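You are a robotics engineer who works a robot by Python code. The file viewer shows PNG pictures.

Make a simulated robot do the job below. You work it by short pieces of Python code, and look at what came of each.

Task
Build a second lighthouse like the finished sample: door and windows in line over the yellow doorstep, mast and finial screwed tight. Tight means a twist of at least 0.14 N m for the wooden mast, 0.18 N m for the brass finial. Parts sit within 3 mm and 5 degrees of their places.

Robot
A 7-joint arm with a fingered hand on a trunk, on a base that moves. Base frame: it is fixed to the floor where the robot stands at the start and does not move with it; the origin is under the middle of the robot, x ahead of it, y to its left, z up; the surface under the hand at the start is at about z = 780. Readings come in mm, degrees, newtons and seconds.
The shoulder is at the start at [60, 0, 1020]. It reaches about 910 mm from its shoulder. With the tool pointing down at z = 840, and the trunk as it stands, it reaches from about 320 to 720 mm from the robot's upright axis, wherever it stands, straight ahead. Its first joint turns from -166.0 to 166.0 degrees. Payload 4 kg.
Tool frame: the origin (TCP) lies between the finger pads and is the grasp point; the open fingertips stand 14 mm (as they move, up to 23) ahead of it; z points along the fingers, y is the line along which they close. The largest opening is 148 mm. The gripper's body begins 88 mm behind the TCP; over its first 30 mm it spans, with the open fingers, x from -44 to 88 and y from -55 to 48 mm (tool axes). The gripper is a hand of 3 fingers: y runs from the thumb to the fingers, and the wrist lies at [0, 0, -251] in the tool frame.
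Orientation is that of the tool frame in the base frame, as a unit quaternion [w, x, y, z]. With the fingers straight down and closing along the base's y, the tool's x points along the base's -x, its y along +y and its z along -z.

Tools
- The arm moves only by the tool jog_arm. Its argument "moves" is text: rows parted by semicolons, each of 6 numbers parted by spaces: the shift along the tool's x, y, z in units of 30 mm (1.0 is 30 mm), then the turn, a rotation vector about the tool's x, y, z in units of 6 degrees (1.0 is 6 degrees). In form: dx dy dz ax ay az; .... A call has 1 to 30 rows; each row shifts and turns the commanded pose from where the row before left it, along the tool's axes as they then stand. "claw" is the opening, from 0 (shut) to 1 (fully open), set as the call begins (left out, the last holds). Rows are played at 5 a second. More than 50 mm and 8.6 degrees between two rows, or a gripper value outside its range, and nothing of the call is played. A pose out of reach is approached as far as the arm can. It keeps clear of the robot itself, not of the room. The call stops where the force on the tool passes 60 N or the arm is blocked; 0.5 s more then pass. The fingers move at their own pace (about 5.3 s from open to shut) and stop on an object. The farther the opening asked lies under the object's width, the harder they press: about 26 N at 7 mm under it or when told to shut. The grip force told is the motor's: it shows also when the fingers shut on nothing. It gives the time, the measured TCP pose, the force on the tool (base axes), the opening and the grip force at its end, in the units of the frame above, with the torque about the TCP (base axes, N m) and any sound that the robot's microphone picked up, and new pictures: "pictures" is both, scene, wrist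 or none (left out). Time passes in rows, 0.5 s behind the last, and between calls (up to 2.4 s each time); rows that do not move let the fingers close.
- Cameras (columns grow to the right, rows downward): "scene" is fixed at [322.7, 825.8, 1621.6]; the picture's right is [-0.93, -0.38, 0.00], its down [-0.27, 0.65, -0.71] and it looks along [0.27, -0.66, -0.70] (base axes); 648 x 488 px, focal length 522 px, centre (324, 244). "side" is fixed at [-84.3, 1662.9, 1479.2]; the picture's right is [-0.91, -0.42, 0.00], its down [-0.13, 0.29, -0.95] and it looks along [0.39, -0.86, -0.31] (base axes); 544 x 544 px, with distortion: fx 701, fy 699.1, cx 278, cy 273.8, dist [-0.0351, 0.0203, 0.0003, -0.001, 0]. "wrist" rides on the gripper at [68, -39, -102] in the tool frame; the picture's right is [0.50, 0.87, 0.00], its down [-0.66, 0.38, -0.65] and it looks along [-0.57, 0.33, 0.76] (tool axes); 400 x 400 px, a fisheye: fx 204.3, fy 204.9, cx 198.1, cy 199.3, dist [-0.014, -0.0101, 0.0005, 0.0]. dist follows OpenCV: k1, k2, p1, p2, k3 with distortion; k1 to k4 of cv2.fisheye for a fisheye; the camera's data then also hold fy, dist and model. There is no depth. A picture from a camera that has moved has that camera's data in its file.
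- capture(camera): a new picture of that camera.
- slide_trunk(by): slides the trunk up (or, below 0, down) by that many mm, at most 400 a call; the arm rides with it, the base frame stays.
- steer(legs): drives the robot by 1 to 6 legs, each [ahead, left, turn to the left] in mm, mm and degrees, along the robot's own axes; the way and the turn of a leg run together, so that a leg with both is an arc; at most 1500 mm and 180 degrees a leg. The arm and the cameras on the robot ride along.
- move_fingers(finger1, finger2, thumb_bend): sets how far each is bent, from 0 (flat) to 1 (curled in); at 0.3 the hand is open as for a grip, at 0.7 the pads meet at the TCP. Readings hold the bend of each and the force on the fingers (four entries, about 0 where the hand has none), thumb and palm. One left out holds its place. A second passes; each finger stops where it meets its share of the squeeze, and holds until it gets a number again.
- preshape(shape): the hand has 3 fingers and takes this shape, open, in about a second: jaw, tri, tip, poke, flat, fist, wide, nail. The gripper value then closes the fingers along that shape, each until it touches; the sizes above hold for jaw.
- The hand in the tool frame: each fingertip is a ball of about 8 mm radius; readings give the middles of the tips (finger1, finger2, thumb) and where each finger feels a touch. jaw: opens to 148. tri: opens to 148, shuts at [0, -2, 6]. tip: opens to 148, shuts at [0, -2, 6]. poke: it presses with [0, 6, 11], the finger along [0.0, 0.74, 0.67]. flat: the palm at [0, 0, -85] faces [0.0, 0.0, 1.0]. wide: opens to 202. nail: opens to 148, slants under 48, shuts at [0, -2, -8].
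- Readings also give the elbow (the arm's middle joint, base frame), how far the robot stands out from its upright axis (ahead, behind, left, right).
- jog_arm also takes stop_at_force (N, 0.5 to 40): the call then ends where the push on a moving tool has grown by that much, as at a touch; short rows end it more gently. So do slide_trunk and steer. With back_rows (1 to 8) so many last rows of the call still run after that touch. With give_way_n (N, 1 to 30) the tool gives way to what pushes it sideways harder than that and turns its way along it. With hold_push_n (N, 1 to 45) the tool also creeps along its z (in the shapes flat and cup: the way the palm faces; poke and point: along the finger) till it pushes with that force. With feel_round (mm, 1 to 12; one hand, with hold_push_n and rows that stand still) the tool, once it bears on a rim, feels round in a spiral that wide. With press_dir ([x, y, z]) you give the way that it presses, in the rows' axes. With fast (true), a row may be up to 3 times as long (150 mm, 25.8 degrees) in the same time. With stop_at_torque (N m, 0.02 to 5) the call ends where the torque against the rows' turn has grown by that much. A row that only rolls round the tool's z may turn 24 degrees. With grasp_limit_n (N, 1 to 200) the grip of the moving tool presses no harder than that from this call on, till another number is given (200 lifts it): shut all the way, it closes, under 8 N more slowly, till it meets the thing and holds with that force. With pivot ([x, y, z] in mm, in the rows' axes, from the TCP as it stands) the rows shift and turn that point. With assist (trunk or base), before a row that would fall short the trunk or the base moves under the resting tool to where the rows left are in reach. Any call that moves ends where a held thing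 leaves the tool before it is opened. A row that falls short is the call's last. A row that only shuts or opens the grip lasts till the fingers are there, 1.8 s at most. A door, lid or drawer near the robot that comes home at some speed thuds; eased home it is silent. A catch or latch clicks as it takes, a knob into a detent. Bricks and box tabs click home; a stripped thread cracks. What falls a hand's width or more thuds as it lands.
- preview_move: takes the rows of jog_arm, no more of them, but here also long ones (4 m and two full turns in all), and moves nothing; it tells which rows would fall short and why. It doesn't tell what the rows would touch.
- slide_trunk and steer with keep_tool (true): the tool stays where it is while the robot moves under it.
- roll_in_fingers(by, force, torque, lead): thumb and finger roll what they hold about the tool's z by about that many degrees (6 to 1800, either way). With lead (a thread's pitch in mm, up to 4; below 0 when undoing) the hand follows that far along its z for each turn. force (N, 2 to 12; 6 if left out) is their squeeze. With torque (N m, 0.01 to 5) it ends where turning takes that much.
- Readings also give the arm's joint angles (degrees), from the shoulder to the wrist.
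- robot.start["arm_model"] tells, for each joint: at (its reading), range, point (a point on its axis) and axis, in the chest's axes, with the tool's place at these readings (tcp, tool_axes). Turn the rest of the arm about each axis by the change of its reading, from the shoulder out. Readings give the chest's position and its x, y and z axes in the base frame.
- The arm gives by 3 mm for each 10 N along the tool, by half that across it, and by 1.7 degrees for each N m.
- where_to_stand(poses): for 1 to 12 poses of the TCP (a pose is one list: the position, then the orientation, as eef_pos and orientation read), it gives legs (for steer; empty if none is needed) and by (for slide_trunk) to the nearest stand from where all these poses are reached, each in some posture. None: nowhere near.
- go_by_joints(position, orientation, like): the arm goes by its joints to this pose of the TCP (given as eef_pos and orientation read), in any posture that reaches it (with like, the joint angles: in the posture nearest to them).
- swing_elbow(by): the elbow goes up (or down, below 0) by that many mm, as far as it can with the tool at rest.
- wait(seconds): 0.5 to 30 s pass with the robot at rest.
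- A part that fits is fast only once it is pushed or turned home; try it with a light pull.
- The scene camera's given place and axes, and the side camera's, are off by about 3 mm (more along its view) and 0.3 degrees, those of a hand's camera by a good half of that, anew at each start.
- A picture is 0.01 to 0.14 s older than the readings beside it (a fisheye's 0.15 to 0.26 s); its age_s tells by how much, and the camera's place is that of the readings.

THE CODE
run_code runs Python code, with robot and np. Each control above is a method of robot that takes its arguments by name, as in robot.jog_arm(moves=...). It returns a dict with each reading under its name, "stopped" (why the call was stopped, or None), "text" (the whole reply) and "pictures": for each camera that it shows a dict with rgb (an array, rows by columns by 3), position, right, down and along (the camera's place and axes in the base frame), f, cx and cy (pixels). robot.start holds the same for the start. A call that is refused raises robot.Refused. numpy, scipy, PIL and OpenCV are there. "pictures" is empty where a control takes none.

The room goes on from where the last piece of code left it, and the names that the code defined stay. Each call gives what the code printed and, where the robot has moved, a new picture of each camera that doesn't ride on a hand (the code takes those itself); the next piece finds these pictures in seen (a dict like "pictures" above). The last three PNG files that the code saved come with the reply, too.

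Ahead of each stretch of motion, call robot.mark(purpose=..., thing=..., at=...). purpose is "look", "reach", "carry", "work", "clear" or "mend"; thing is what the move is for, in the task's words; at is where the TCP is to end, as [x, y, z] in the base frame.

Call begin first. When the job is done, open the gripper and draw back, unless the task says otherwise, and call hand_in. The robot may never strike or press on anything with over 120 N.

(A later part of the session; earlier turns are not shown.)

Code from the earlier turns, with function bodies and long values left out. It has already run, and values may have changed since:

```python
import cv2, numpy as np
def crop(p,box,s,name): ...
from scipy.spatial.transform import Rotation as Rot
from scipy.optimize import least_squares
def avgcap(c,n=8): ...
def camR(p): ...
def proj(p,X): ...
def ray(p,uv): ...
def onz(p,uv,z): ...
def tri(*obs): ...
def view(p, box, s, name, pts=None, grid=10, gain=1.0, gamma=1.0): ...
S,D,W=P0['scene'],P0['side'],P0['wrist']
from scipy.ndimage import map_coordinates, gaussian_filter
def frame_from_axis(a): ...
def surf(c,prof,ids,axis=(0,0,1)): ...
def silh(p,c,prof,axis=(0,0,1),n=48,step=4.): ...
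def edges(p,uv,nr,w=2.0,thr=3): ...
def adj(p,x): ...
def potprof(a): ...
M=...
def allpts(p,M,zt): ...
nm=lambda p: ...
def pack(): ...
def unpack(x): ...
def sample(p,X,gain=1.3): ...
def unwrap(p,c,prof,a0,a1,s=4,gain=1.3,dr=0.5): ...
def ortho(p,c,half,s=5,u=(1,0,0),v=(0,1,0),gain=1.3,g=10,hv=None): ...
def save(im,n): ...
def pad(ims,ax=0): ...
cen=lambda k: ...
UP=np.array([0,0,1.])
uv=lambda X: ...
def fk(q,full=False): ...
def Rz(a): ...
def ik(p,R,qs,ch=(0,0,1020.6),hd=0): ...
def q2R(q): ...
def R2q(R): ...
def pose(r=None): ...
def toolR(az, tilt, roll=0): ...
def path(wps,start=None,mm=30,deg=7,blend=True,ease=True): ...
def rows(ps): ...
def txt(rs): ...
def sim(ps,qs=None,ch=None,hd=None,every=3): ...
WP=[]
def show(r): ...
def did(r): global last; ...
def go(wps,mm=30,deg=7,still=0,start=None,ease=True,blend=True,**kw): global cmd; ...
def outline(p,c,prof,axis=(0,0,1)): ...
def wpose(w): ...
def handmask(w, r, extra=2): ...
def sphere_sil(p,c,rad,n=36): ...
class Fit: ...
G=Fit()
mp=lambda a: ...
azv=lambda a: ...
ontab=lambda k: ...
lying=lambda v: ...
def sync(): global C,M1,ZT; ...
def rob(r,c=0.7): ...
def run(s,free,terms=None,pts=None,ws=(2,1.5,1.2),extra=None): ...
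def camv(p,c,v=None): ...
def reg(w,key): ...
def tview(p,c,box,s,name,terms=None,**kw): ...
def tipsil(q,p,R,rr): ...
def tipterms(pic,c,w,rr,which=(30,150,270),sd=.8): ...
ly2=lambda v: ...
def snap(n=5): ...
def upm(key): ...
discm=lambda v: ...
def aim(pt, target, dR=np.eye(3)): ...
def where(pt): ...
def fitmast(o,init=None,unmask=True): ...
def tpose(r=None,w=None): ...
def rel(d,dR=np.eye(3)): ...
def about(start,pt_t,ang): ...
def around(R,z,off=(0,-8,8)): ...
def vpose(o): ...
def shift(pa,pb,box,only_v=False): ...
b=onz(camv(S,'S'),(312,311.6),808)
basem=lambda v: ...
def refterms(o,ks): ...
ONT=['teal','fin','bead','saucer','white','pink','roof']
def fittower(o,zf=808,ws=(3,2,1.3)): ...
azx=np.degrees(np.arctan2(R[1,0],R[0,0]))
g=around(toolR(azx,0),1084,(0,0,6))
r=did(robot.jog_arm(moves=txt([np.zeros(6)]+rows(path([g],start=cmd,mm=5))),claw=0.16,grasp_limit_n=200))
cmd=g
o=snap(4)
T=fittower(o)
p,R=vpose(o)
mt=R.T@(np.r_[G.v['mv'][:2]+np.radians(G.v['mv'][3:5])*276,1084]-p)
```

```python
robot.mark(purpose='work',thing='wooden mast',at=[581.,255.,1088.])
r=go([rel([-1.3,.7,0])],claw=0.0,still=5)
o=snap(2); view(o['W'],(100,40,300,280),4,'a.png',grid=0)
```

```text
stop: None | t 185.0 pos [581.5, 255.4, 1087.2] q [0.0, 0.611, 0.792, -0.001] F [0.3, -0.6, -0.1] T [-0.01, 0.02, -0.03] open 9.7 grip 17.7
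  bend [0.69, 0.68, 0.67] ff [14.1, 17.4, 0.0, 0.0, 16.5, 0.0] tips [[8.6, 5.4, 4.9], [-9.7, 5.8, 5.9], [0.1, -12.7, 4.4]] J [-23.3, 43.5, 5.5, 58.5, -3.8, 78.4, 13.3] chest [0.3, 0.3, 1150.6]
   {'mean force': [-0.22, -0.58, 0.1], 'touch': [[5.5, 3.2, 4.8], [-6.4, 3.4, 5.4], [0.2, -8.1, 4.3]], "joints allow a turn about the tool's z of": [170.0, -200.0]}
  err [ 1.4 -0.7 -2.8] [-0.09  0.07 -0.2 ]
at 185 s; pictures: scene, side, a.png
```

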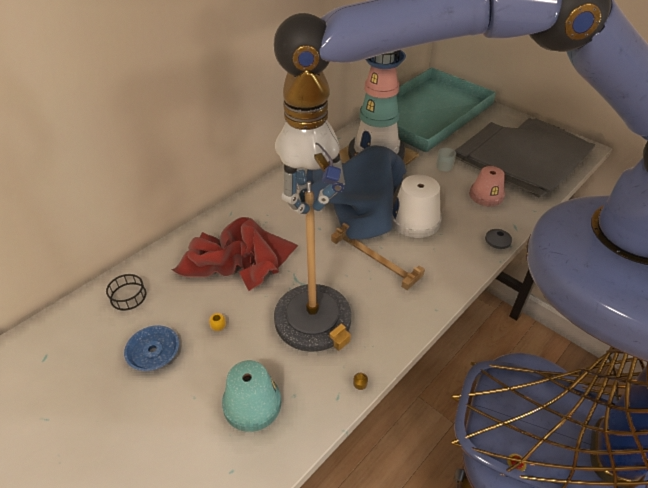

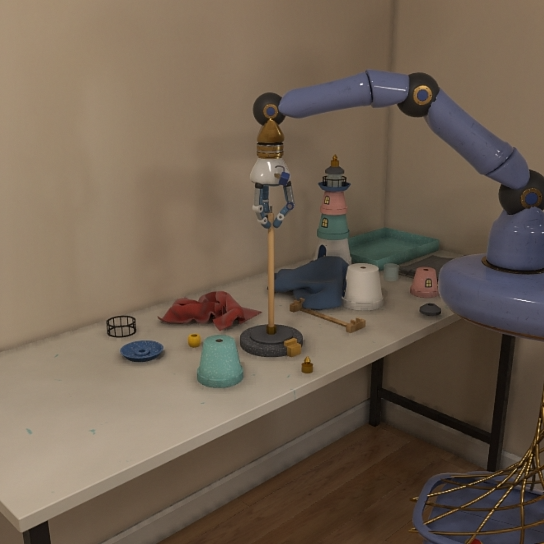

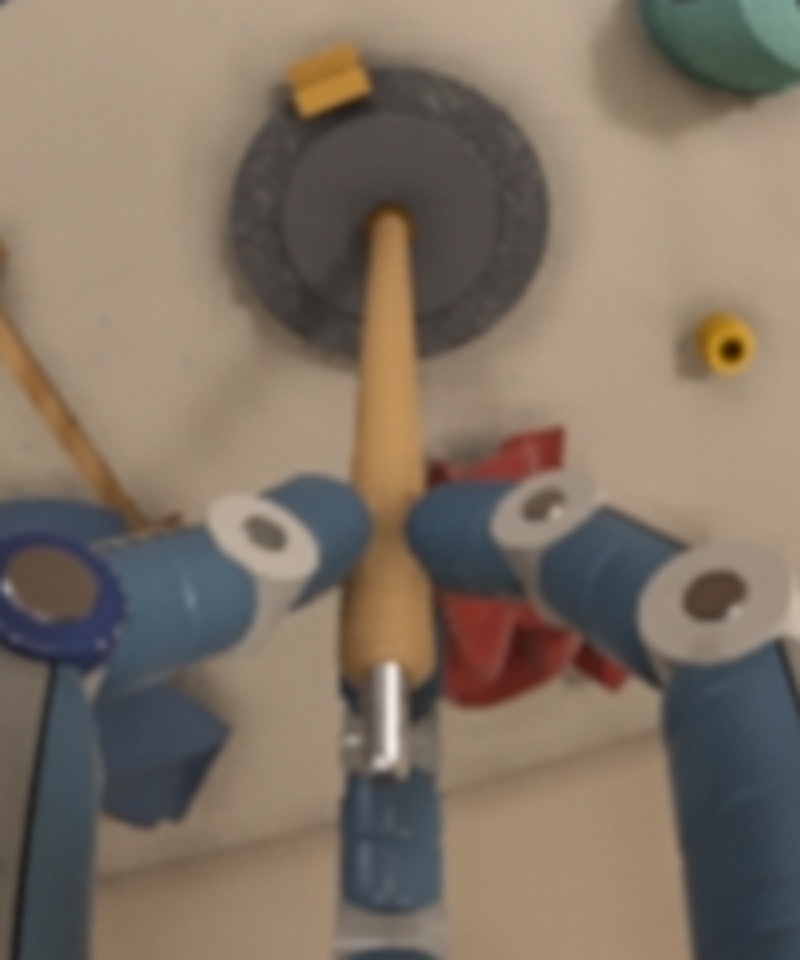

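```python
def stepaz(o,c=None):
    # azimuth of the doorstep's top step, from the scene and wrist pictures
    c=G.v['b2'] if c is None else c; out=[]
    for k in 'SW':
        az=np.arange(100,220,.25); rr=np.arange(64,72,1.); X=np.stack([c[0]+rr[:,None]*np.cos(np.radians(az)),c[1]+rr[:,None]*np.sin(np.radians(az)),807+0*rr[:,None]*az],-1)
        im=sample(camv(o[k],k),X,1).astype(float); y=(im[...,0]-im[...,2]).mean(0); y-=np.median(y); m=y>y.max()*.6; i=np.flatnonzero(m); out.append(round(float((az[i[0]]+az[i[-1]])/2),1))
    return out
print(stepaz(o))
tw=lambda d:np.array([0,0,0,0,0,d/6])
r=did(robot.jog_arm(moves=txt([tw(0)]*3+[tw(3)]*10),hold_push_n=10,stop_at_torque=0.2))
o=snap(2); print(stepaz(o)); save(pad([view(o['W'],(100,40,300,280),3,None,grid=0),pad([view(x['S'],(295,290,331,326),10,None,gain=1.6) for x in WP[-2:]])],1),'a.png')
```

```text
[157.2, 157.8]
stop: None | t 188.4 pos [580.7, 255.3, 1085.6] q [0.001, 0.793, 0.61, 0.001] F [1.9, -0.9, 7.5] T [-0.08, 0.02, 0.15] open 11.0 grip 25.9
  bend [0.7, 0.69, 0.67] ff [24.9, 30.2, 0.1, 0.0, 25.0, 0.1] tips [[10.4, 2.9, 3.5], [-7.6, 8.5, 5.4], [-0.8, -11.9, 4.9]] J [-26.3, 43.2, -0.4, 59.3, 0.2, 77.4, 40.8] chest [-0.3, -0.0, 1150.6]
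   {'touch': [[5.7, 2.1, 3.6], [-4.5, 5.4, 5.1], [0.1, -6.6, 4.4]], "joints allow a turn about the tool's z of": [150.0, -230.0]}
[157.2, 155.2]
at 188 s; pictures: scene, side, a.png
```

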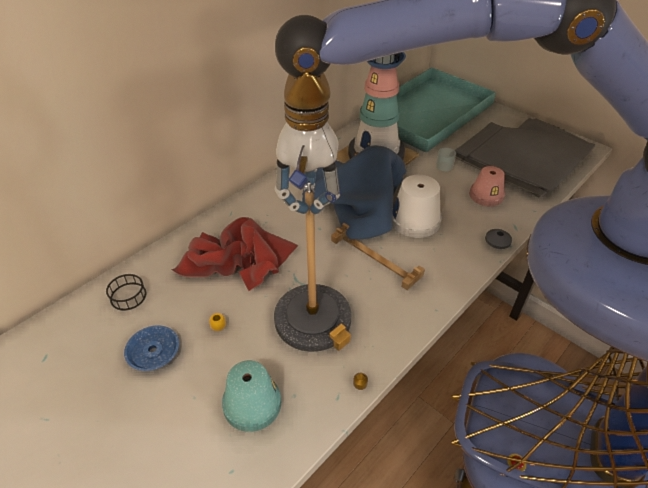

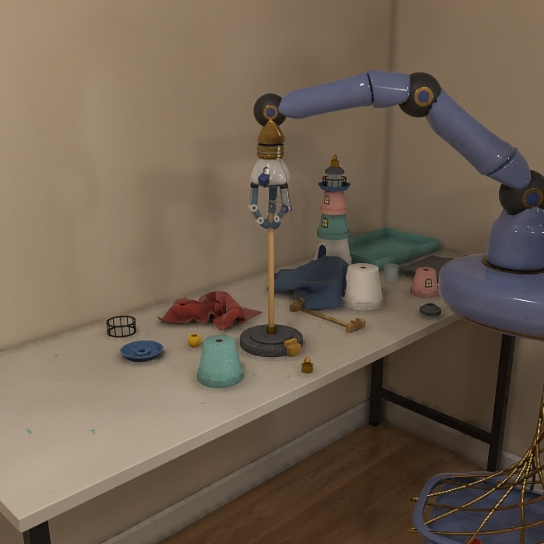

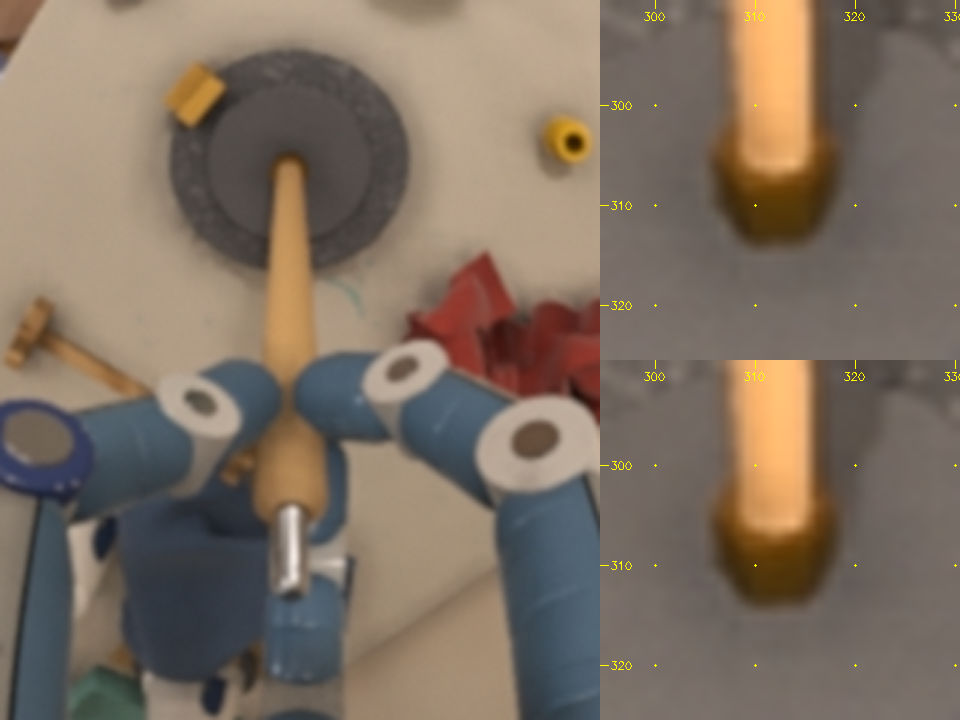

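```python
r=did(robot.jog_arm(moves=txt([tw(3)]*6),hold_push_n=10,stop_at_torque=0.07))
o=snap(2); print(stepaz(o)); save(pad([view(o['W'],(100,40,300,280),3,None,grid=0),pad([view(x['S'],(295,290,331,326),10,None,gain=1.6) for x in WP[-2:]])],1),'a.png')
```

```text
stop: stopped in row 6: the torque grew by the amount asked; the commanded pose is now the measured one | t 190.1 pos [581.4, 254.9, 1084.8] q [-0.001, 0.861, 0.508, -0.001] F [-1.4, -2.4, 0.4] T [0.0, -0.02, 0.0] open 5.9 grip 25.8
  bend [0.83, 0.79, 0.75] ff [0.0, 0.0, 0.0, 0.0, 0.0, 0.0] tips [[-19.2, 5.1, -11.8], [-1.0, -21.1, -7.0], [-0.4, 5.9, -6.0]] J [-27.7, 43.5, -3.2, 58.8, 2.2, 77.8, 53.8] chest [0.1, 0.5, 1150.4]
   {"joints allow a turn about the tool's z of": [130.0, -250.0], 'stopped in row 6': 'the torque grew by the amount asked; the commanded pose is now the measured one'}
[160.5, 158.2]
at 190 s; pictures: scene, side, a.png
```

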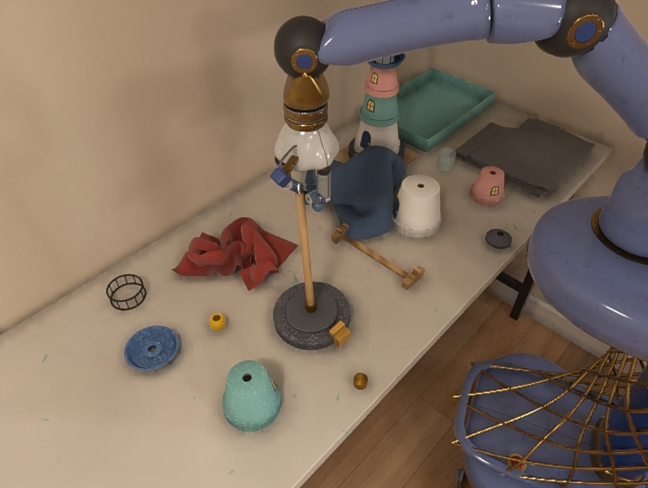

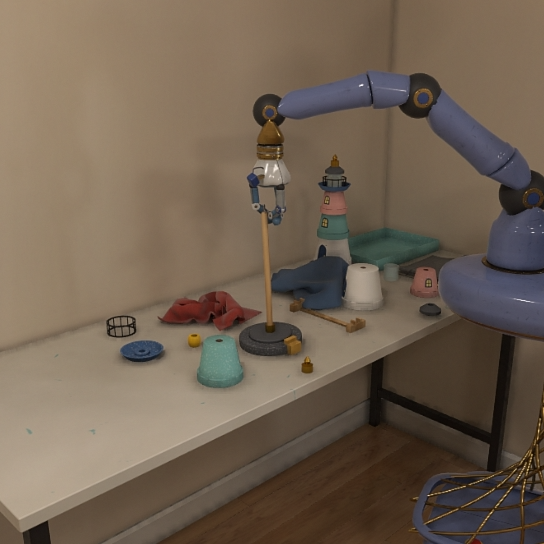

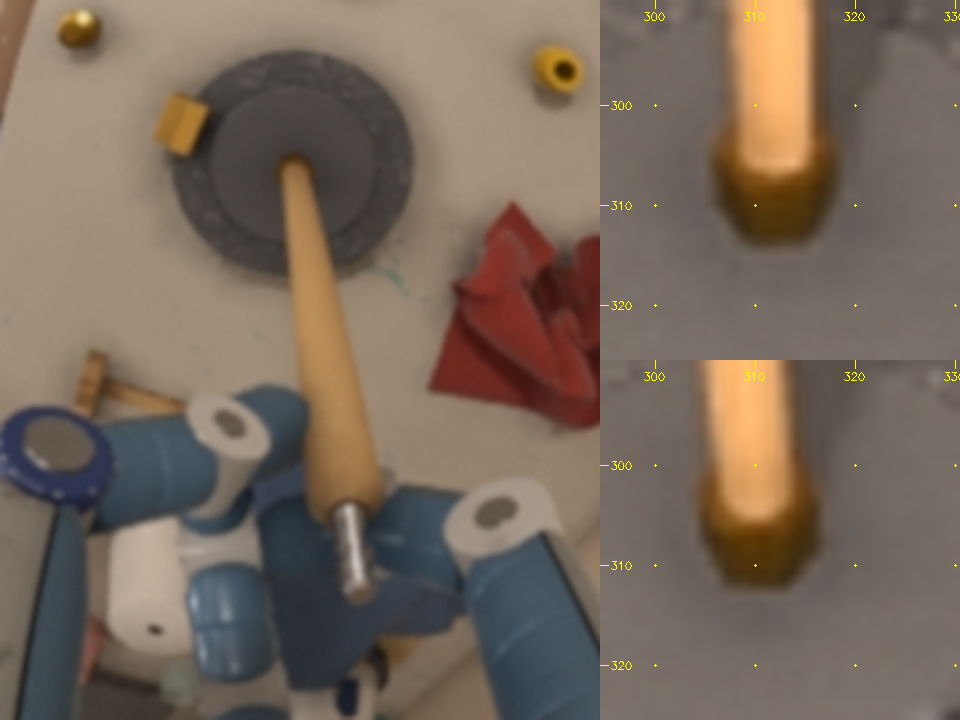

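```python
robot.mark(purpose='clear',thing='wooden mast',at=[581.,255.,1085.])
r=did(robot.jog_arm(moves=txt([tw(0)]*3),claw=0.35))
o=snap(4); T=fittower(o,ws=(4,3,2,1.3)); print(stepaz(o))
tview(o['W'],'W',(0,0,400,400),2.5,'a.png',T)
save(pad([view(x['S'],(295,290,331,326),10,None,gain=1.6) for x in WP[-5:]],1),'b.png')
```

```text
stop: None | t 192.2 pos [582.0, 255.7, 1084.7] q [0.0, 0.862, 0.508, 0.0] F [-0.1, 0.3, 0.1] T [-0.01, 0.0, -0.01] open 52.4 grip 0.0
  bend [0.56, 0.56, 0.56] ff [0.1, 0.0, 0.0, 0.0, 0.0, 0.0] tips [[29.9, 17.1, 5.2], [-30.3, 16.5, 6.1], [-0.8, -34.3, 6.2]] J [-27.8, 43.5, -3.3, 58.8, 2.2, 77.6, 54.0] chest [0.1, 0.4, 1150.6]
   {'mean force': [-0.5, -0.59, 0.15], "joints allow a turn about the tool's z of": [130.0, -250.0]}
mast [583.21 253.66 809.61  -0.14   0.46] base [583.32 253.64] cam [ 0.53  0.11  0.09  0.12 -0.17 -0.  ]
[160.0, 159.6]
at 192 s; pictures: scene, side, a.png, b.png
```

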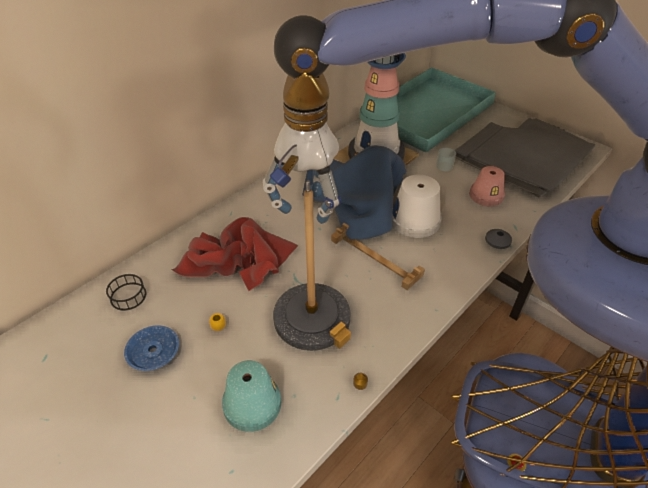

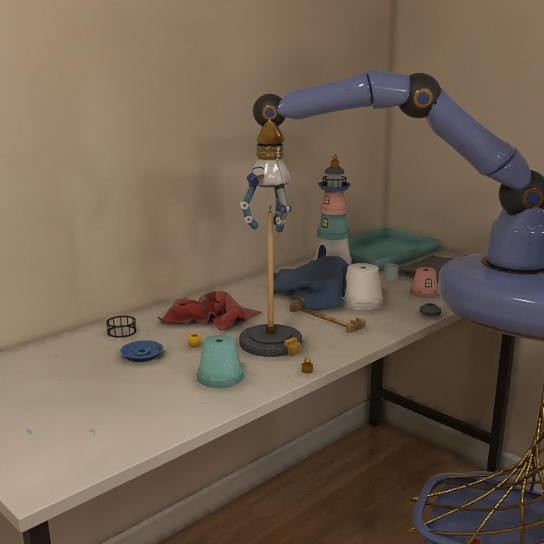

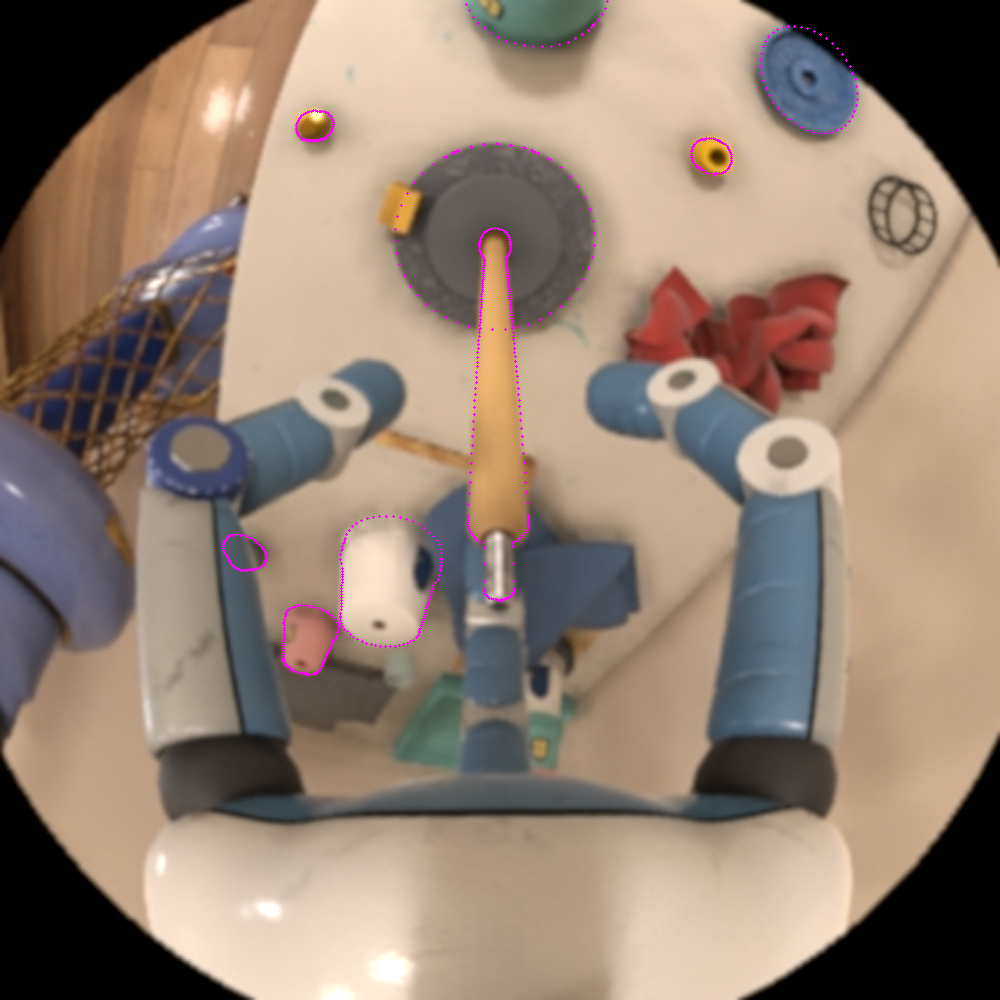

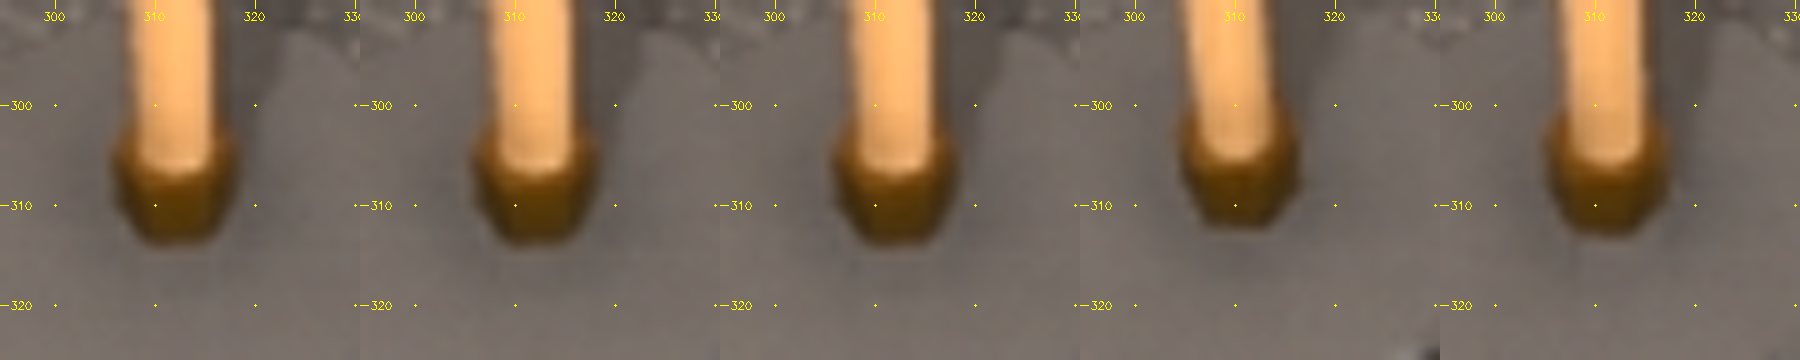

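```python
def hexfit(pic,c0,z0=808.5,h=17,r0=11.9,box=9):
    q=camv(pic,'S'); u=proj(q,[*c0,z0+h/2])[0].round().astype(int); x0,y0=u[0]-box,u[1]-3; Hh,Ww=box+4,2*box+1; ss=8
    im=np.asarray(pic['rgb'],float)[y0:y0+Hh,x0:x0+Ww]
    def poly(X):
        m=np.zeros(((Hh+6)*ss,(Ww+6)*ss),np.uint8); U=((proj(q,X)-[x0-3,y0-3]+.5)*ss-.5)*16
        cv2.fillConvexPoly(m,cv2.convexHull(U.round().astype(np.int32)),255,cv2.LINE_AA,4); return m/255.
    def f(x,ret=False):
        a=np.radians(x[2]+60*np.arange(7)); B=np.stack([x[0]+x[3]*np.cos(a),x[1]+x[3]*np.sin(a),z0+0*a],1); Tt=B+[0,0,x[4]]
        ph=np.linspace(0,6.283,40); Cc=np.stack([x[0]+6.6*np.cos(ph),x[1]+6.6*np.sin(ph),z0+x[4]+0*ph],1)
        L=[poly(np.r_[Cc,Cc+[0,0,60]]),poly(Tt)]+[poly(np.r_[B[i:i+2],Tt[i:i+2]]) for i in range(3)]
        rem=1; out=[]
        for l in L: out.append(l*rem); rem=rem*(1-l)
        body=poly(np.r_[B,Tt]); out[-1]=out[-1]+rem*body; out.append(rem*(1-body))
        A_=np.stack([gaussian_filter(l,ss*.45).reshape(Hh+6,ss,Ww+6,ss).mean((1,3))[3:-3,3:-3].ravel() for l in out],1)
        Y=im.reshape(-1,3)@[.3,.59,.11]; co=np.linalg.lstsq(A_,Y,rcond=None)[0]; w_=1/(1+6*gaussian_filter(A_[:,0].reshape(Hh,Ww),1).ravel())
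        return (A_@co-Y)*w_
    best=min((least_squares(f,[*c0,a0,r0,h],diff_step=None,x_scale=[1,1,5,1,1],jac=lambda x:np.stack([(f(x+d)-f(x-d))/(2*d.max()) for d in np.diag([.2,.2,1.5,.2,.3])],1),max_nfev=12) for a0 in (15,30)),key=lambda s:s.cost)
    return best.x,best.cost
def baserot(pa,ca,pb,cb):
    az=np.arange(0,360,.25); rr=np.arange(56,73,1.)
    def un(p,c): return sample(camv(p,'S'),np.stack([c[0]+rr[:,None]*np.cos(np.radians(az)),c[1]+rr[:,None]*np.sin(np.radians(az)),799.6+0*rr[:,None]*az],-1),1).astype(float).mean(-1)
    a,b=un(pa,ca),un(pb,cb); a-=gaussian_filter(a,(3,25),mode='wrap'); b-=gaussian_filter(b,(3,25),mode='wrap'); a[:,(az>265)&(az<315)]=0
    sh=np.arange(-120,121); return sh[np.argmax([(np.roll(a,s,1)*b).sum() for s in sh])]*.25
for x,c in zip([WP[-6],WP[-5],WP[-4],WP[-3],WP[-1]],[(581,254.9)]*4+[(583.3,253.6)]):
    print(hexfit(x['S'],c),baserot(S,G.v['base'][:2],x['S'],c))
```

```text
(array([581.11, 254.41,  25.84,  11.99,  16.76]), np.float64(498.61183037324304)) -18.25
(array([581.1 , 254.28,  26.31,  12.01,  16.44]), np.float64(566.3981508425119)) -18.25
(array([581.04, 254.52,  26.6 ,  11.86,  16.56]), np.float64(452.0241982584164)) -18.25
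(array([581.08, 254.56,  26.63,  11.84,  16.59]), np.float64(451.01348694090274)) -18.25
(array([583.53, 252.57,  17.38,  12.19,  16.2 ]), np.float64(884.3444520063938)) -15.75
at 192 s; pictures: none, as the robot has not moved
```

```python
Sx,Dx=avgcap('scene',12),avgcap('side',12)
ims=[]
for s_,d_,c in ((WP[-3]['S'],WP[-3]['D'],(581,254.7)),(WP[-2]['S'],WP[-2]['D'],(584.5,254)),(Sx,Dx,(583.3,253.3))):
    col=[ortho(camv(s_,'S'),[*c,808.5],24,9,u=azv(204),v=azv(294),gain=2.4,g=24),ortho(camv(d_,'D'),[*c,817],24,9,u=azv(205),v=UP,gain=2.6,g=24)]
    ims.append(pad(col))
save(pad(ims,1),'a.png')
```

```text
at 192 s; pictures: a.png
```

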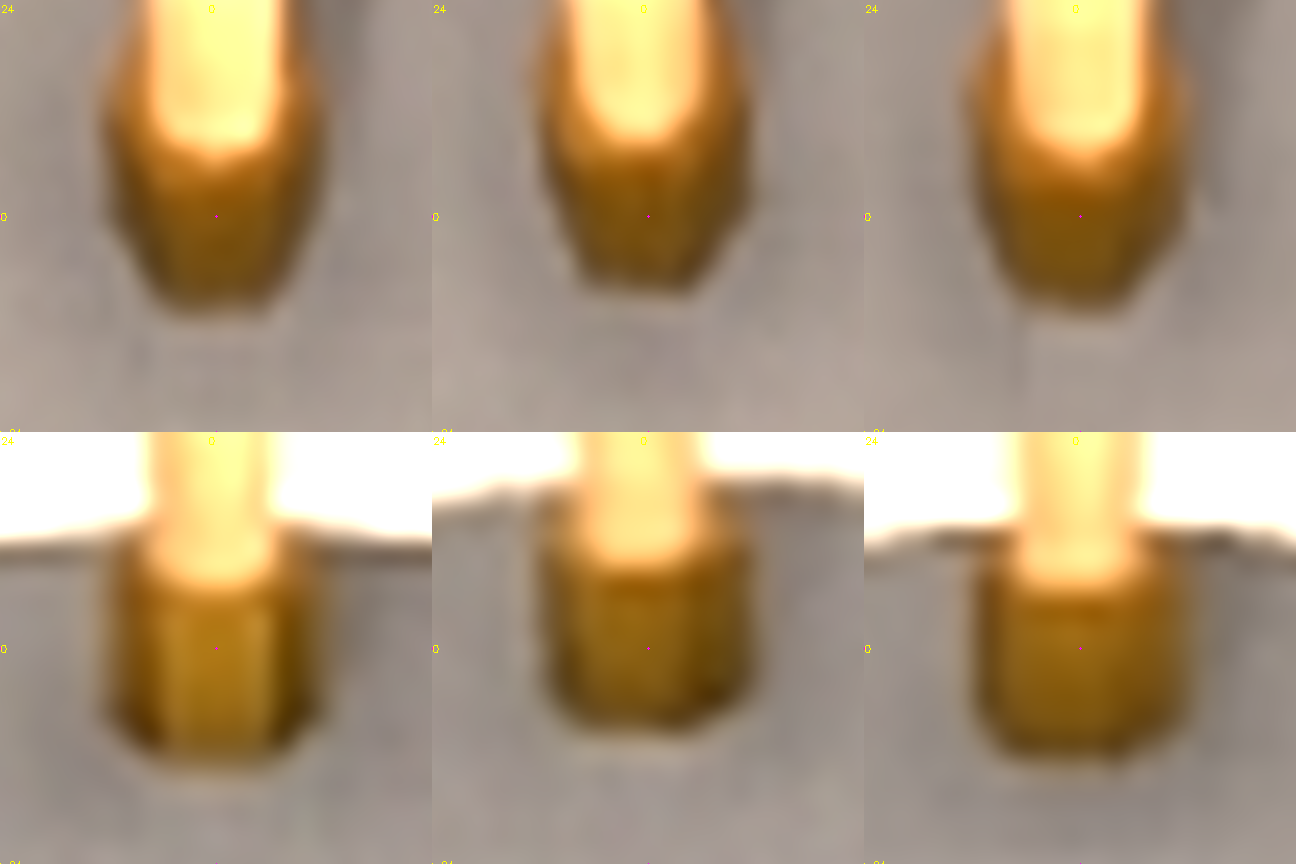

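```python
save(pad([unwrap(camv(x['W'],'W'),*ontab('white')(G.v)[:2],-40,120,s=5,gain=1.2) for x in (WP[-1],WP[-6])]+[unwrap(camv(WP[-6]['W'],'W'),*ontab('teal')(G.v)[:2],140,300,s=5,gain=1.2)]),'a.png')
print('cloth',tri((camv(S,'S'),(380,146)),(camv(D,'D'),(332,256))))
def potR(k,h): a=G.v[k][2:]; return np.interp(h,[a[1],a[4]],[a[2],a[3]])
def potgrasp(k,c,al,th,h,d):
    R=toolR(al,th,-90); rho=potR(k,h)+7.2; xf=np.sqrt(rho**2-d**2); yf=xf*np.tan(np.radians(30))
    p=np.array(c,float)+UP*h+azv(al)*d-R@np.array([0,yf,6])
    from scipy.optimize import brentq
    def gap(r): X=p+R@np.array([0,-r,6])-c; return np.hypot(*X[:2])-potR(k,X[2])-8.1
    return p,R,2*yf,brentq(gap,0,100)
cw=np.array(ontab('white')(G.v)[0]); al=-65
pg,Rg,rf,rt=potgrasp('white',cw,al,22,88,4); print(pg,rf,rt)
cmd=tpose()
wps=[(cmd[0]+[-8,-22,65],cmd[1]),(pg+UP*110,Rg),(pg+UP*45,Rg)]
ps=path(wps,start=cmd); q=sim(ps,every=4); print(robot.preview_move(moves=txt(rows(ps)))['text'])
```

```text
cloth (array([ 613. , -253.3,  857.3]), [array([-0.8,  0.2]), array([ 0.6, -0.1])])
[459.18 -81.51 861.5 ] 60.034153501413726 35.70514081971103
0 [ 582.  256. 1086.] [-28.  43.  -3.  59.   2.  78.  54.] 0.0 elbow [ 289.  119. 1370.]
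4 [ 563.  204. 1146.] [-26.  33.  -6.  67.   0.  80.  56.] 0.0 elbow [ 253.   93. 1413.]
8 [ 524.   97. 1112.] [-25.  20. -11.  94.  -5.  63.  60.] 0.0 elbow [ 198.   58. 1455.]
12 [ 488.   -4. 1062.] [-22.  15. -17. 113. -12.  48.  65.] 0.0 elbow [ 174.   35. 1468.]
16 [460. -81. 981.] [-24.  21. -27. 126. -21.  27.  81.] 0.0 elbow [ 204.   47. 1454.]
19 [459. -82. 907.] [-25.  33. -28. 127. -21.  15.  87.] 0.0 elbow [ 260.   75. 1414.]
every row is in reach
fingertips at the last pose, as now bent (base frame): [[494.0, -86.0, 907.0], [440.0, -111.0, 906.0], [447.0, -56.0, 887.0]]
at 192 s; pictures: scene, side, a.png
```

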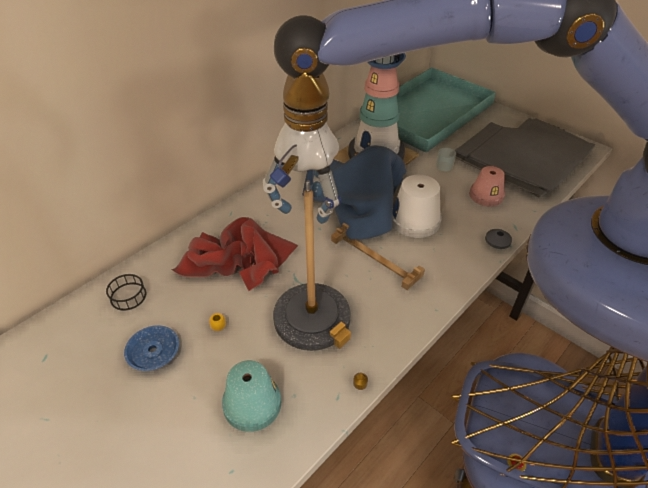

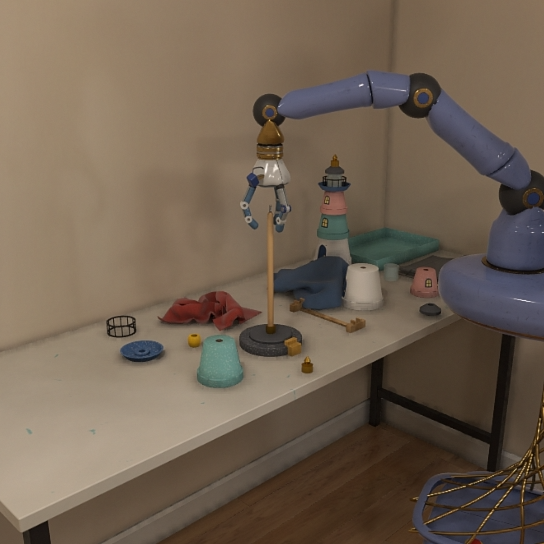

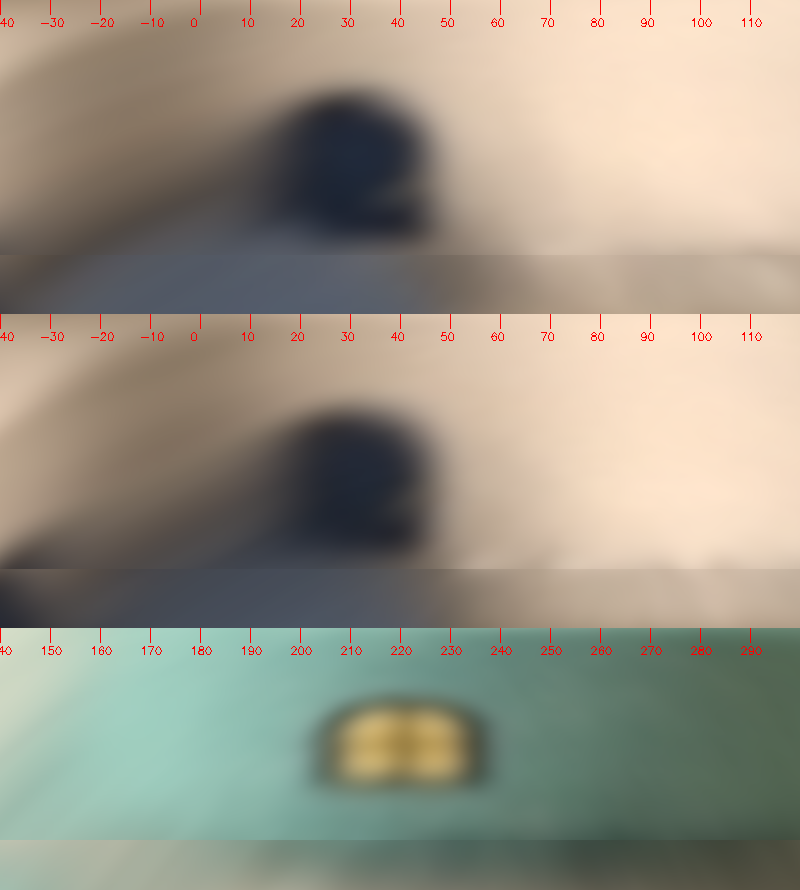

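```python
al=-82
pg,Rg,rf,rt=potgrasp('white',cw,al,22,88,4); print(pg,rf,rt)
wps=[(cmd[0]+[-5,-15,65],cmd[1]),(pg+UP*110,Rg),(pg+UP*50,Rg)]
ps=path(wps+[(pg,Rg)],start=cmd); q=sim(ps,every=4); t=robot.preview_move(moves=txt(rows(ps)))['text']; print(t)
if t.startswith('every'):
    robot.mark(purpose='reach',thing='white pot with the door',at=[float(x) for x in pg])
    r=go(wps,claw=0.85,mm=34)
    o=snap(4); T=refterms(o,['white','pink','roof','glass']); G.run([o['W']['key']],T,[]); print(G.v[o['W']['key']],vpose(o)[0]-cmd[0],np.degrees(Rot.from_matrix(vpose(o)[1]@cmd[1].T).as_rotvec()))
    tview(o['W'],'W',(0,0,400,400),2.5,'a.png',T)
    save(unwrap(camv(o['W'],'W'),*ontab('white')(G.v)[:2],-40,120,s=5,gain=1.2),'b.png')
```

```text
[466.57 -79.32 861.5 ] 60.034153501413726 35.70514081971104
0 [ 582.  256. 1086.] [-28.  43.  -3.  59.   2.  78.  54.] 0.0 elbow [ 289.  119. 1370.]
4 [ 568.  214. 1146.] [-27.  35.  -6.  63.   1.  82.  58.] 0.0 elbow [ 261.  101. 1405.]
8 [ 532.  109. 1112.] [-27.  23. -13.  89.  -5.  67.  68.] 0.0 elbow [ 211.   69. 1446.]
12 [ 497.    8. 1066.] [-25.  18. -19. 107. -10.  53.  75.] 0.0 elbow [ 190.   48. 1460.]
16 [468. -75. 992.] [-25.  24. -27. 119. -16.  38.  90.] 0.0 elbow [ 217.   54. 1446.]
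20 [467. -79. 876.] [-24.  41. -26. 119. -14.  21.  99.] 0.0 elbow [ 292.   87. 1381.]
21 [467. -79. 862.] [-24.  44. -26. 119. -13.  19.  99.] 0.0 elbow [ 301.   90. 1371.]
every row is in reach
fingertips at the last pose, as now bent (base frame): [[499.0, -94.0, 862.0], [440.0, -102.0, 861.0], [463.0, -51.0, 842.0]]
stop: None | t 196.0 pos [465.3, -81.8, 909.8] q [0.19, 0.979, 0.068, 0.013] F [0.4, 0.5, -0.3] T [-0.03, -0.02, 0.04] open 124.5 grip 0.1
  bend [0.36, 0.36, 0.37] ff [0.0, 0.0, 0.0, 0.1, 0.0, 0.0] tips [[61.6, 34.6, 5.8], [-60.5, 34.8, 5.7], [-0.8, -70.5, 5.5]] J [-24.4, 36.0, -27.2, 120.0, -14.5, 25.7, 97.3] chest [0.1, 0.2, 1150.6]
   {"joints allow a turn about the tool's z of": [140.0, -310.0]}
  err [-1.3 -2.5 -1.7] [ 0.03  0.03 -0.06]
[ 1.71  0.76 -1.08  0.14 -0.08 -0.13] [-0.74 -2.87  0.99] [ 0.05  0.15 -0.14]
at 196 s; pictures: scene, side, a.png, b.png
```

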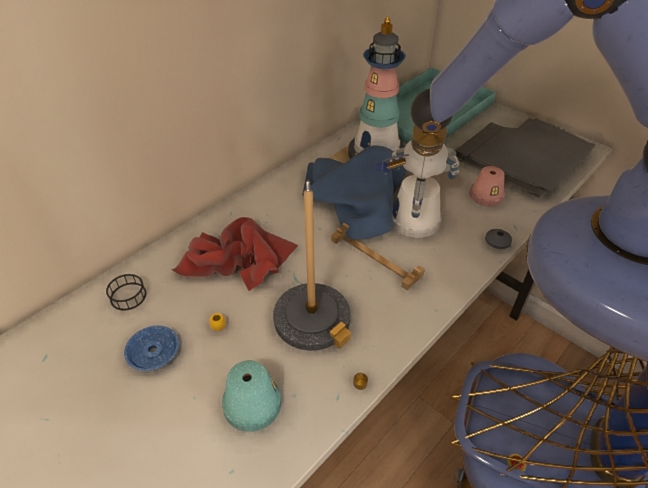

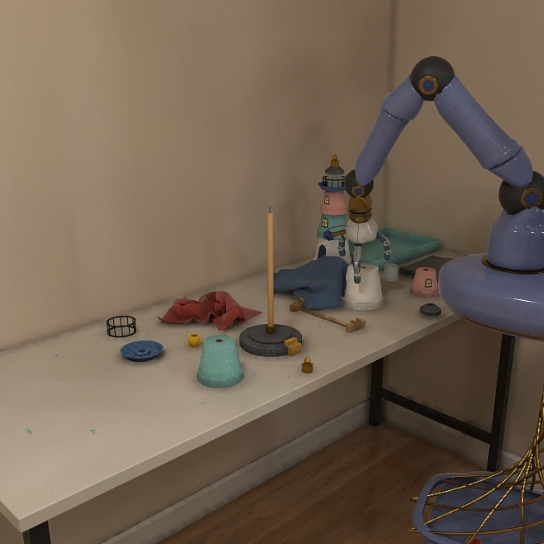

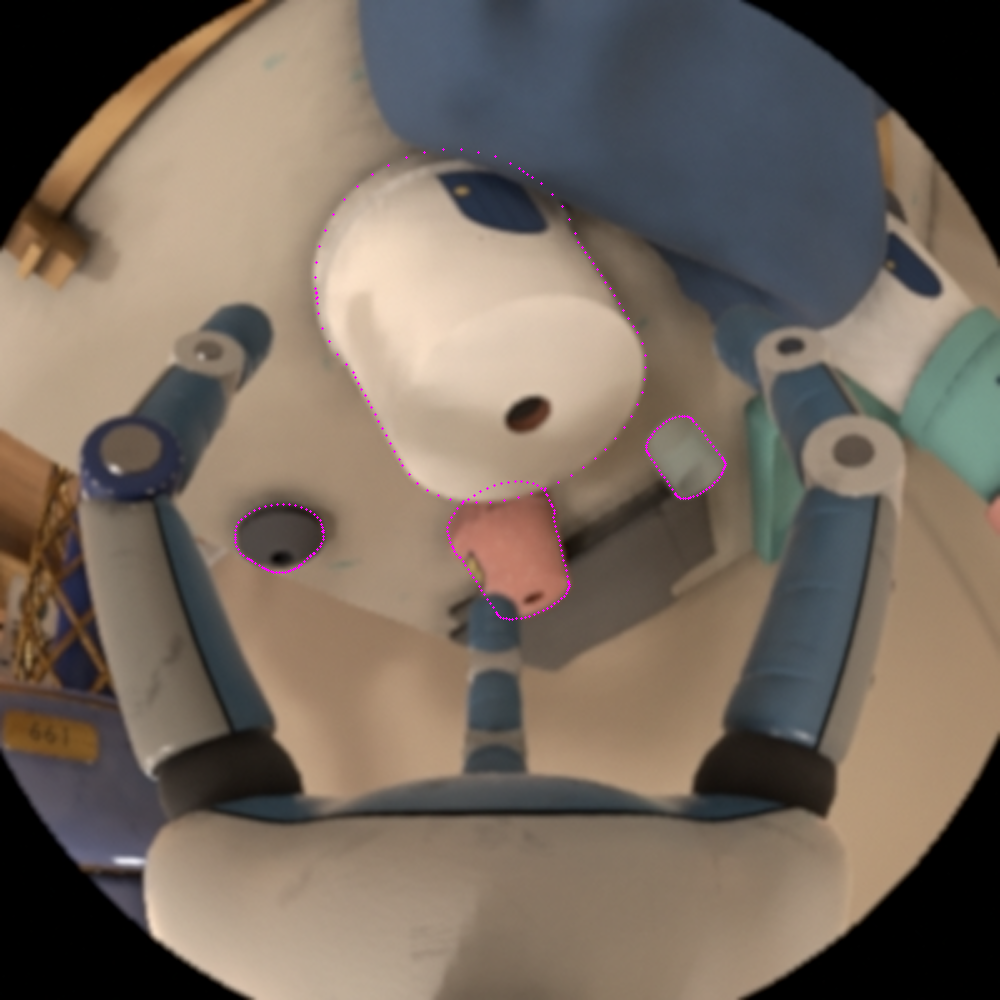

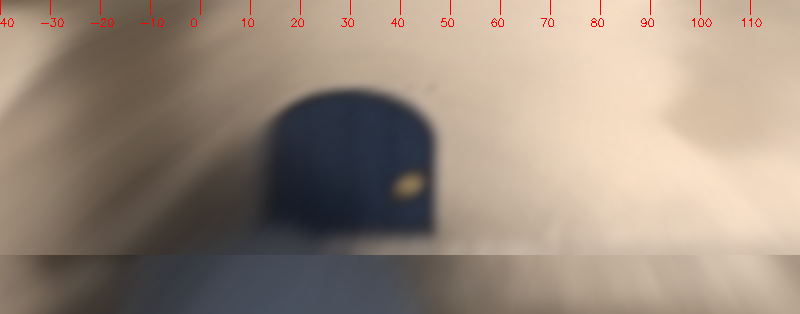

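```python
def resync(o=None):
    global cmd
    a=tpose()
    if o is not None: b=vpose(o); a=((a[0]+2*b[0])/3,Rot.from_matrix([a[1],b[1]]).mean().as_matrix())
    cmd=a
resync(o)
r=go([(pg,Rg)],mm=20)
bnd=lambda r:0.3+(82-r)/185
r=did(robot.move_fingers(finger1=bnd(rf-12),finger2=bnd(rf-12),thumb_bend=bnd(rt+1)))
o=snap(4)
def heldm(k,key): return lambda v:(v[key][:3],M[k][1](v[k][2:]),np.r_[np.radians(v[key][3:5]),1])
def fitheld(o,k,init,cams_='SDW',ws=(4,2.5,1.5),refs=None,tower=True,sd=(5,5,5,3,3)):
    G.par('h',init,list(sd)); T=[dict(p=o[c],c=c,m=heldm(k,'h')) for c in cams_]+refterms(o,[x for x in (ONT if refs is None else refs) if x!=k])
    G.run(['h',o['W']['key']],T,[],ws=ws); print(k,G.v['h'],'sd',G.sd['h'],'cam',G.v[o['W']['key']],G.rms[:3]); return T
T=fitheld(o,'white',np.r_[cw,0,0]); print(cw)
tview(o['W'],'W',(0,0,400,400),2.5,'a.png',T)
```

```text
stop: None | t 197.3 pos [467.6, -77.7, 861.6] q [0.19, 0.979, 0.068, 0.014] F [-0.1, 0.3, -0.1] T [-0.01, 0.03, 0.02] open 124.5 grip 0.1
  bend [0.36, 0.36, 0.37] ff [0.0, 0.1, 0.0, 0.0, 0.0, 0.0] tips [[61.6, 34.6, 5.8], [-60.5, 34.8, 5.7], [-0.8, -70.5, 5.5]] J [-24.0, 43.7, -25.9, 118.8, -12.8, 19.6, 98.9] chest [-0.0, 0.3, 1150.6]
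   {"joints allow a turn about the tool's z of": [140.0, -320.0]}
  err [1.  1.6 0.1] [ 0.04 -0.09 -0.04]
stop: None | t 198.4 pos [466.9, -78.5, 862.3] q [0.19, 0.979, 0.068, 0.013] F [-0.5, -1.9, 2.0] T [-0.01, 0.11, 0.02] open 65.9 grip 8.0
  bend [0.44, 0.43, 0.54] ff [7.0, 8.1, 0.1, 0.0, 0.4, 0.1] tips [[49.8, 25.2, 5.5], [-50.6, 25.8, 7.1], [-0.5, -37.3, 5.2]] J [-24.0, 43.7, -26.0, 118.8, -12.8, 19.8, 98.9] chest [-0.1, 0.1, 1150.6]
   {'mean force': [-0.28, -0.91, 1.18], 'touch': [[44.3, 24.8, 6.7], [-45.4, 26.3, 7.1], [-0.5, -31.3, 10.0]]}
white [ 470.56 -101.08  779.83    0.35   -0.24] sd [0.37 0.51 0.32 0.35 0.41] cam [ 0.75 -0.42 -0.46 -0.05 -0.1  -0.03] [('S', 68, 0.52), ('D', 75, 0.47), ('W', 48, 0.3)]
[ 470.2  -105.14  779.18]
at 198 s; pictures: scene, side, a.png
```

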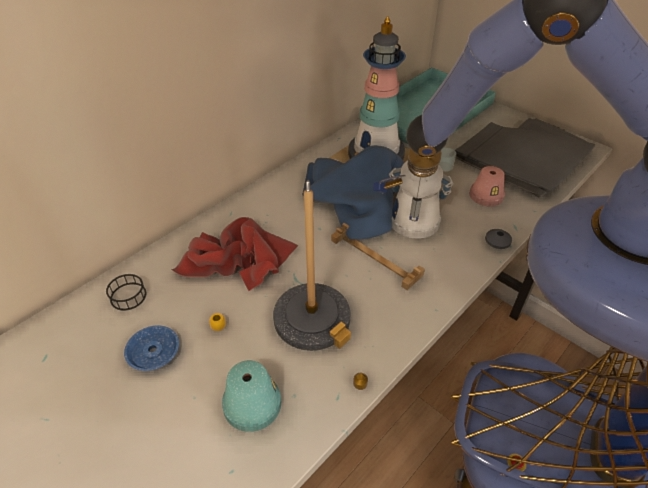

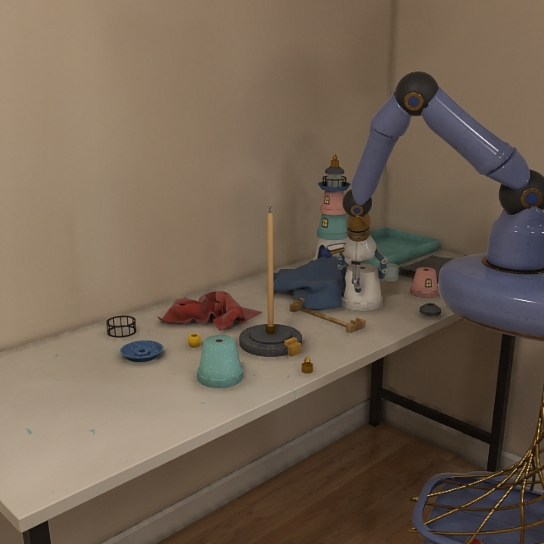

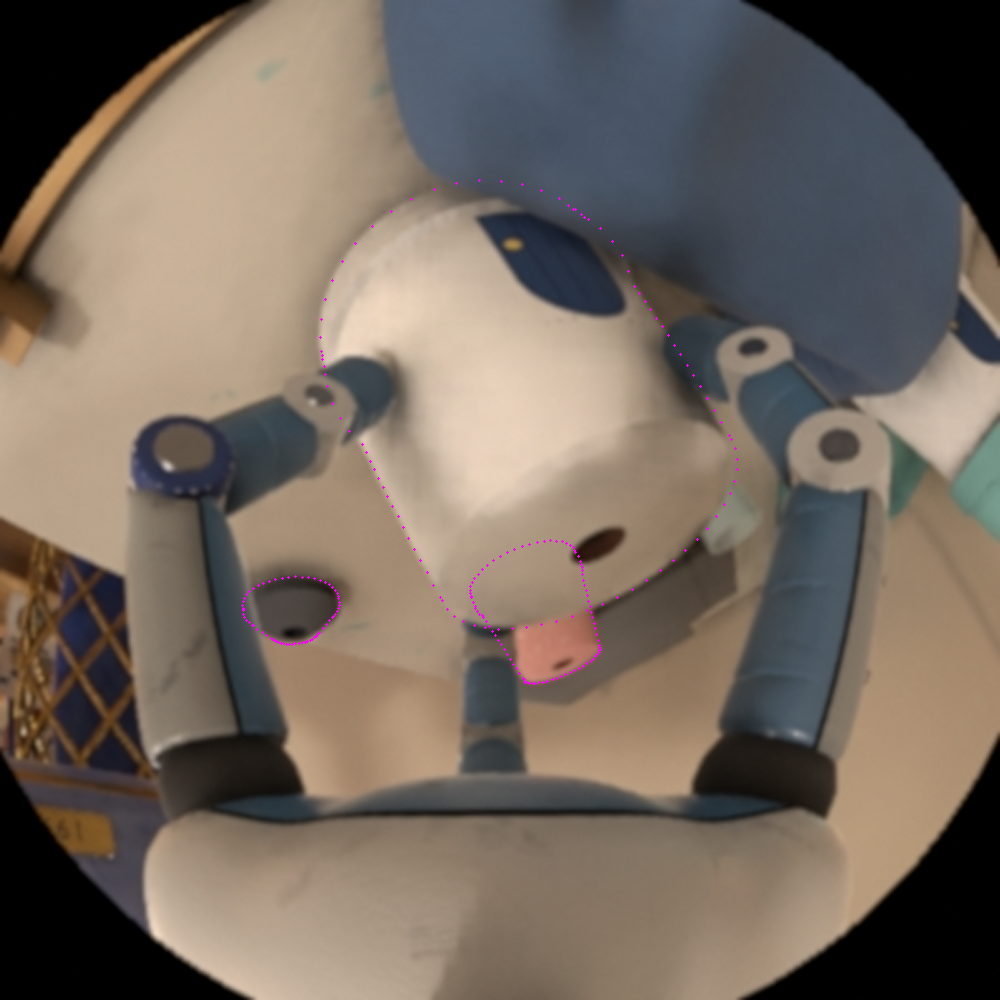

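```python
r=did(robot.move_fingers(finger1=bnd(rf-14),finger2=bnd(rf-14),thumb_bend=0.558))
robot.mark(purpose='carry',thing='white pot with the door',at=[566.,235.,882.])
r=go([rel([-4,-2,6]),rel([-14,-6,45])],mm=12,still=2)
o=snap(4); T=fitheld(o,'white',np.r_[G.v['h'][:3]+[-14,-7,45],0,0])
def inhand(o):
    p,R=vpose(o); ax=np.r_[np.radians(G.v['h'][3:5]),1]; b,a=R.T@(G.v['h'][:3]-p),R.T@ax/np.linalg.norm(ax)
    print('in hand: base',b,'axis',a,'axis at palm',b+a*(-85-b[2])/a[2]); return b,a
hb,ha=inhand(o)
tview(o['W'],'W',(0,0,400,400),2.5,'a.png',T)
```

```text
stop: None | t 199.2 pos [467.9, -78.0, 861.1] q [0.189, 0.979, 0.069, 0.013] F [0.1, -0.4, 1.3] T [0.03, 0.08, 0.01] open 64.1 grip 9.9
  bend [0.44, 0.43, 0.55] ff [8.1, 8.0, 0.1, 0.0, 3.8, 0.0] tips [[50.9, 26.7, 6.0], [-50.8, 27.8, 6.9], [-0.1, -34.8, 6.9]] J [-23.9, 43.7, -25.8, 118.8, -12.8, 19.7, 98.8] chest [0.1, 0.3, 1150.6]
   {'mean force': [-0.28, -1.26, 1.22], 'touch': [[44.0, 26.6, 7.0], [-45.8, 27.6, 6.7], [-1.0, -30.0, 8.7]]}
stop: None | t 200.9 pos [453.7, -82.2, 904.1] q [0.191, 0.979, 0.069, 0.014] F [-0.5, 0.3, -3.4] T [0.05, 0.01, 0.01] open 63.4 grip 8.7
  bend [0.44, 0.43, 0.56] ff [7.2, 7.6, 0.0, 0.1, 2.8, 0.0] tips [[49.8, 26.2, 6.1], [-51.1, 26.6, 5.7], [0.0, -34.1, 5.8]] J [-26.2, 36.0, -28.8, 122.7, -14.1, 23.1, 97.4] chest [0.2, 0.2, 1150.6]
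   {'mean force': [-0.07, -0.08, -2.95], 'touch': [[44.1, 25.5, 6.6], [-46.2, 26.1, 6.4], [-1.3, -28.8, 8.7]], "joints allow a turn about the tool's z of": [140.0, -310.0]}
  err [ 1.1  3.1 -2.4] [-0.07 -0.07  0.07]
white [ 458.17 -108.47  822.18   -0.47    2.1 ] sd [0.33 0.48 0.31 0.32 0.4 ] cam [-0.31 -0.25  0.24 -0.06  0.03 -0.02] [('S', 76, 0.39), ('D', 81, 0.31), ('W', 57, 0.37)]
in hand: base [-0.01 -5.88 86.68] axis [-0.    0.34 -0.94] axis at palm [ -0.43  55.67 -85.  ]
at 201 s; pictures: scene, side, a.png
```

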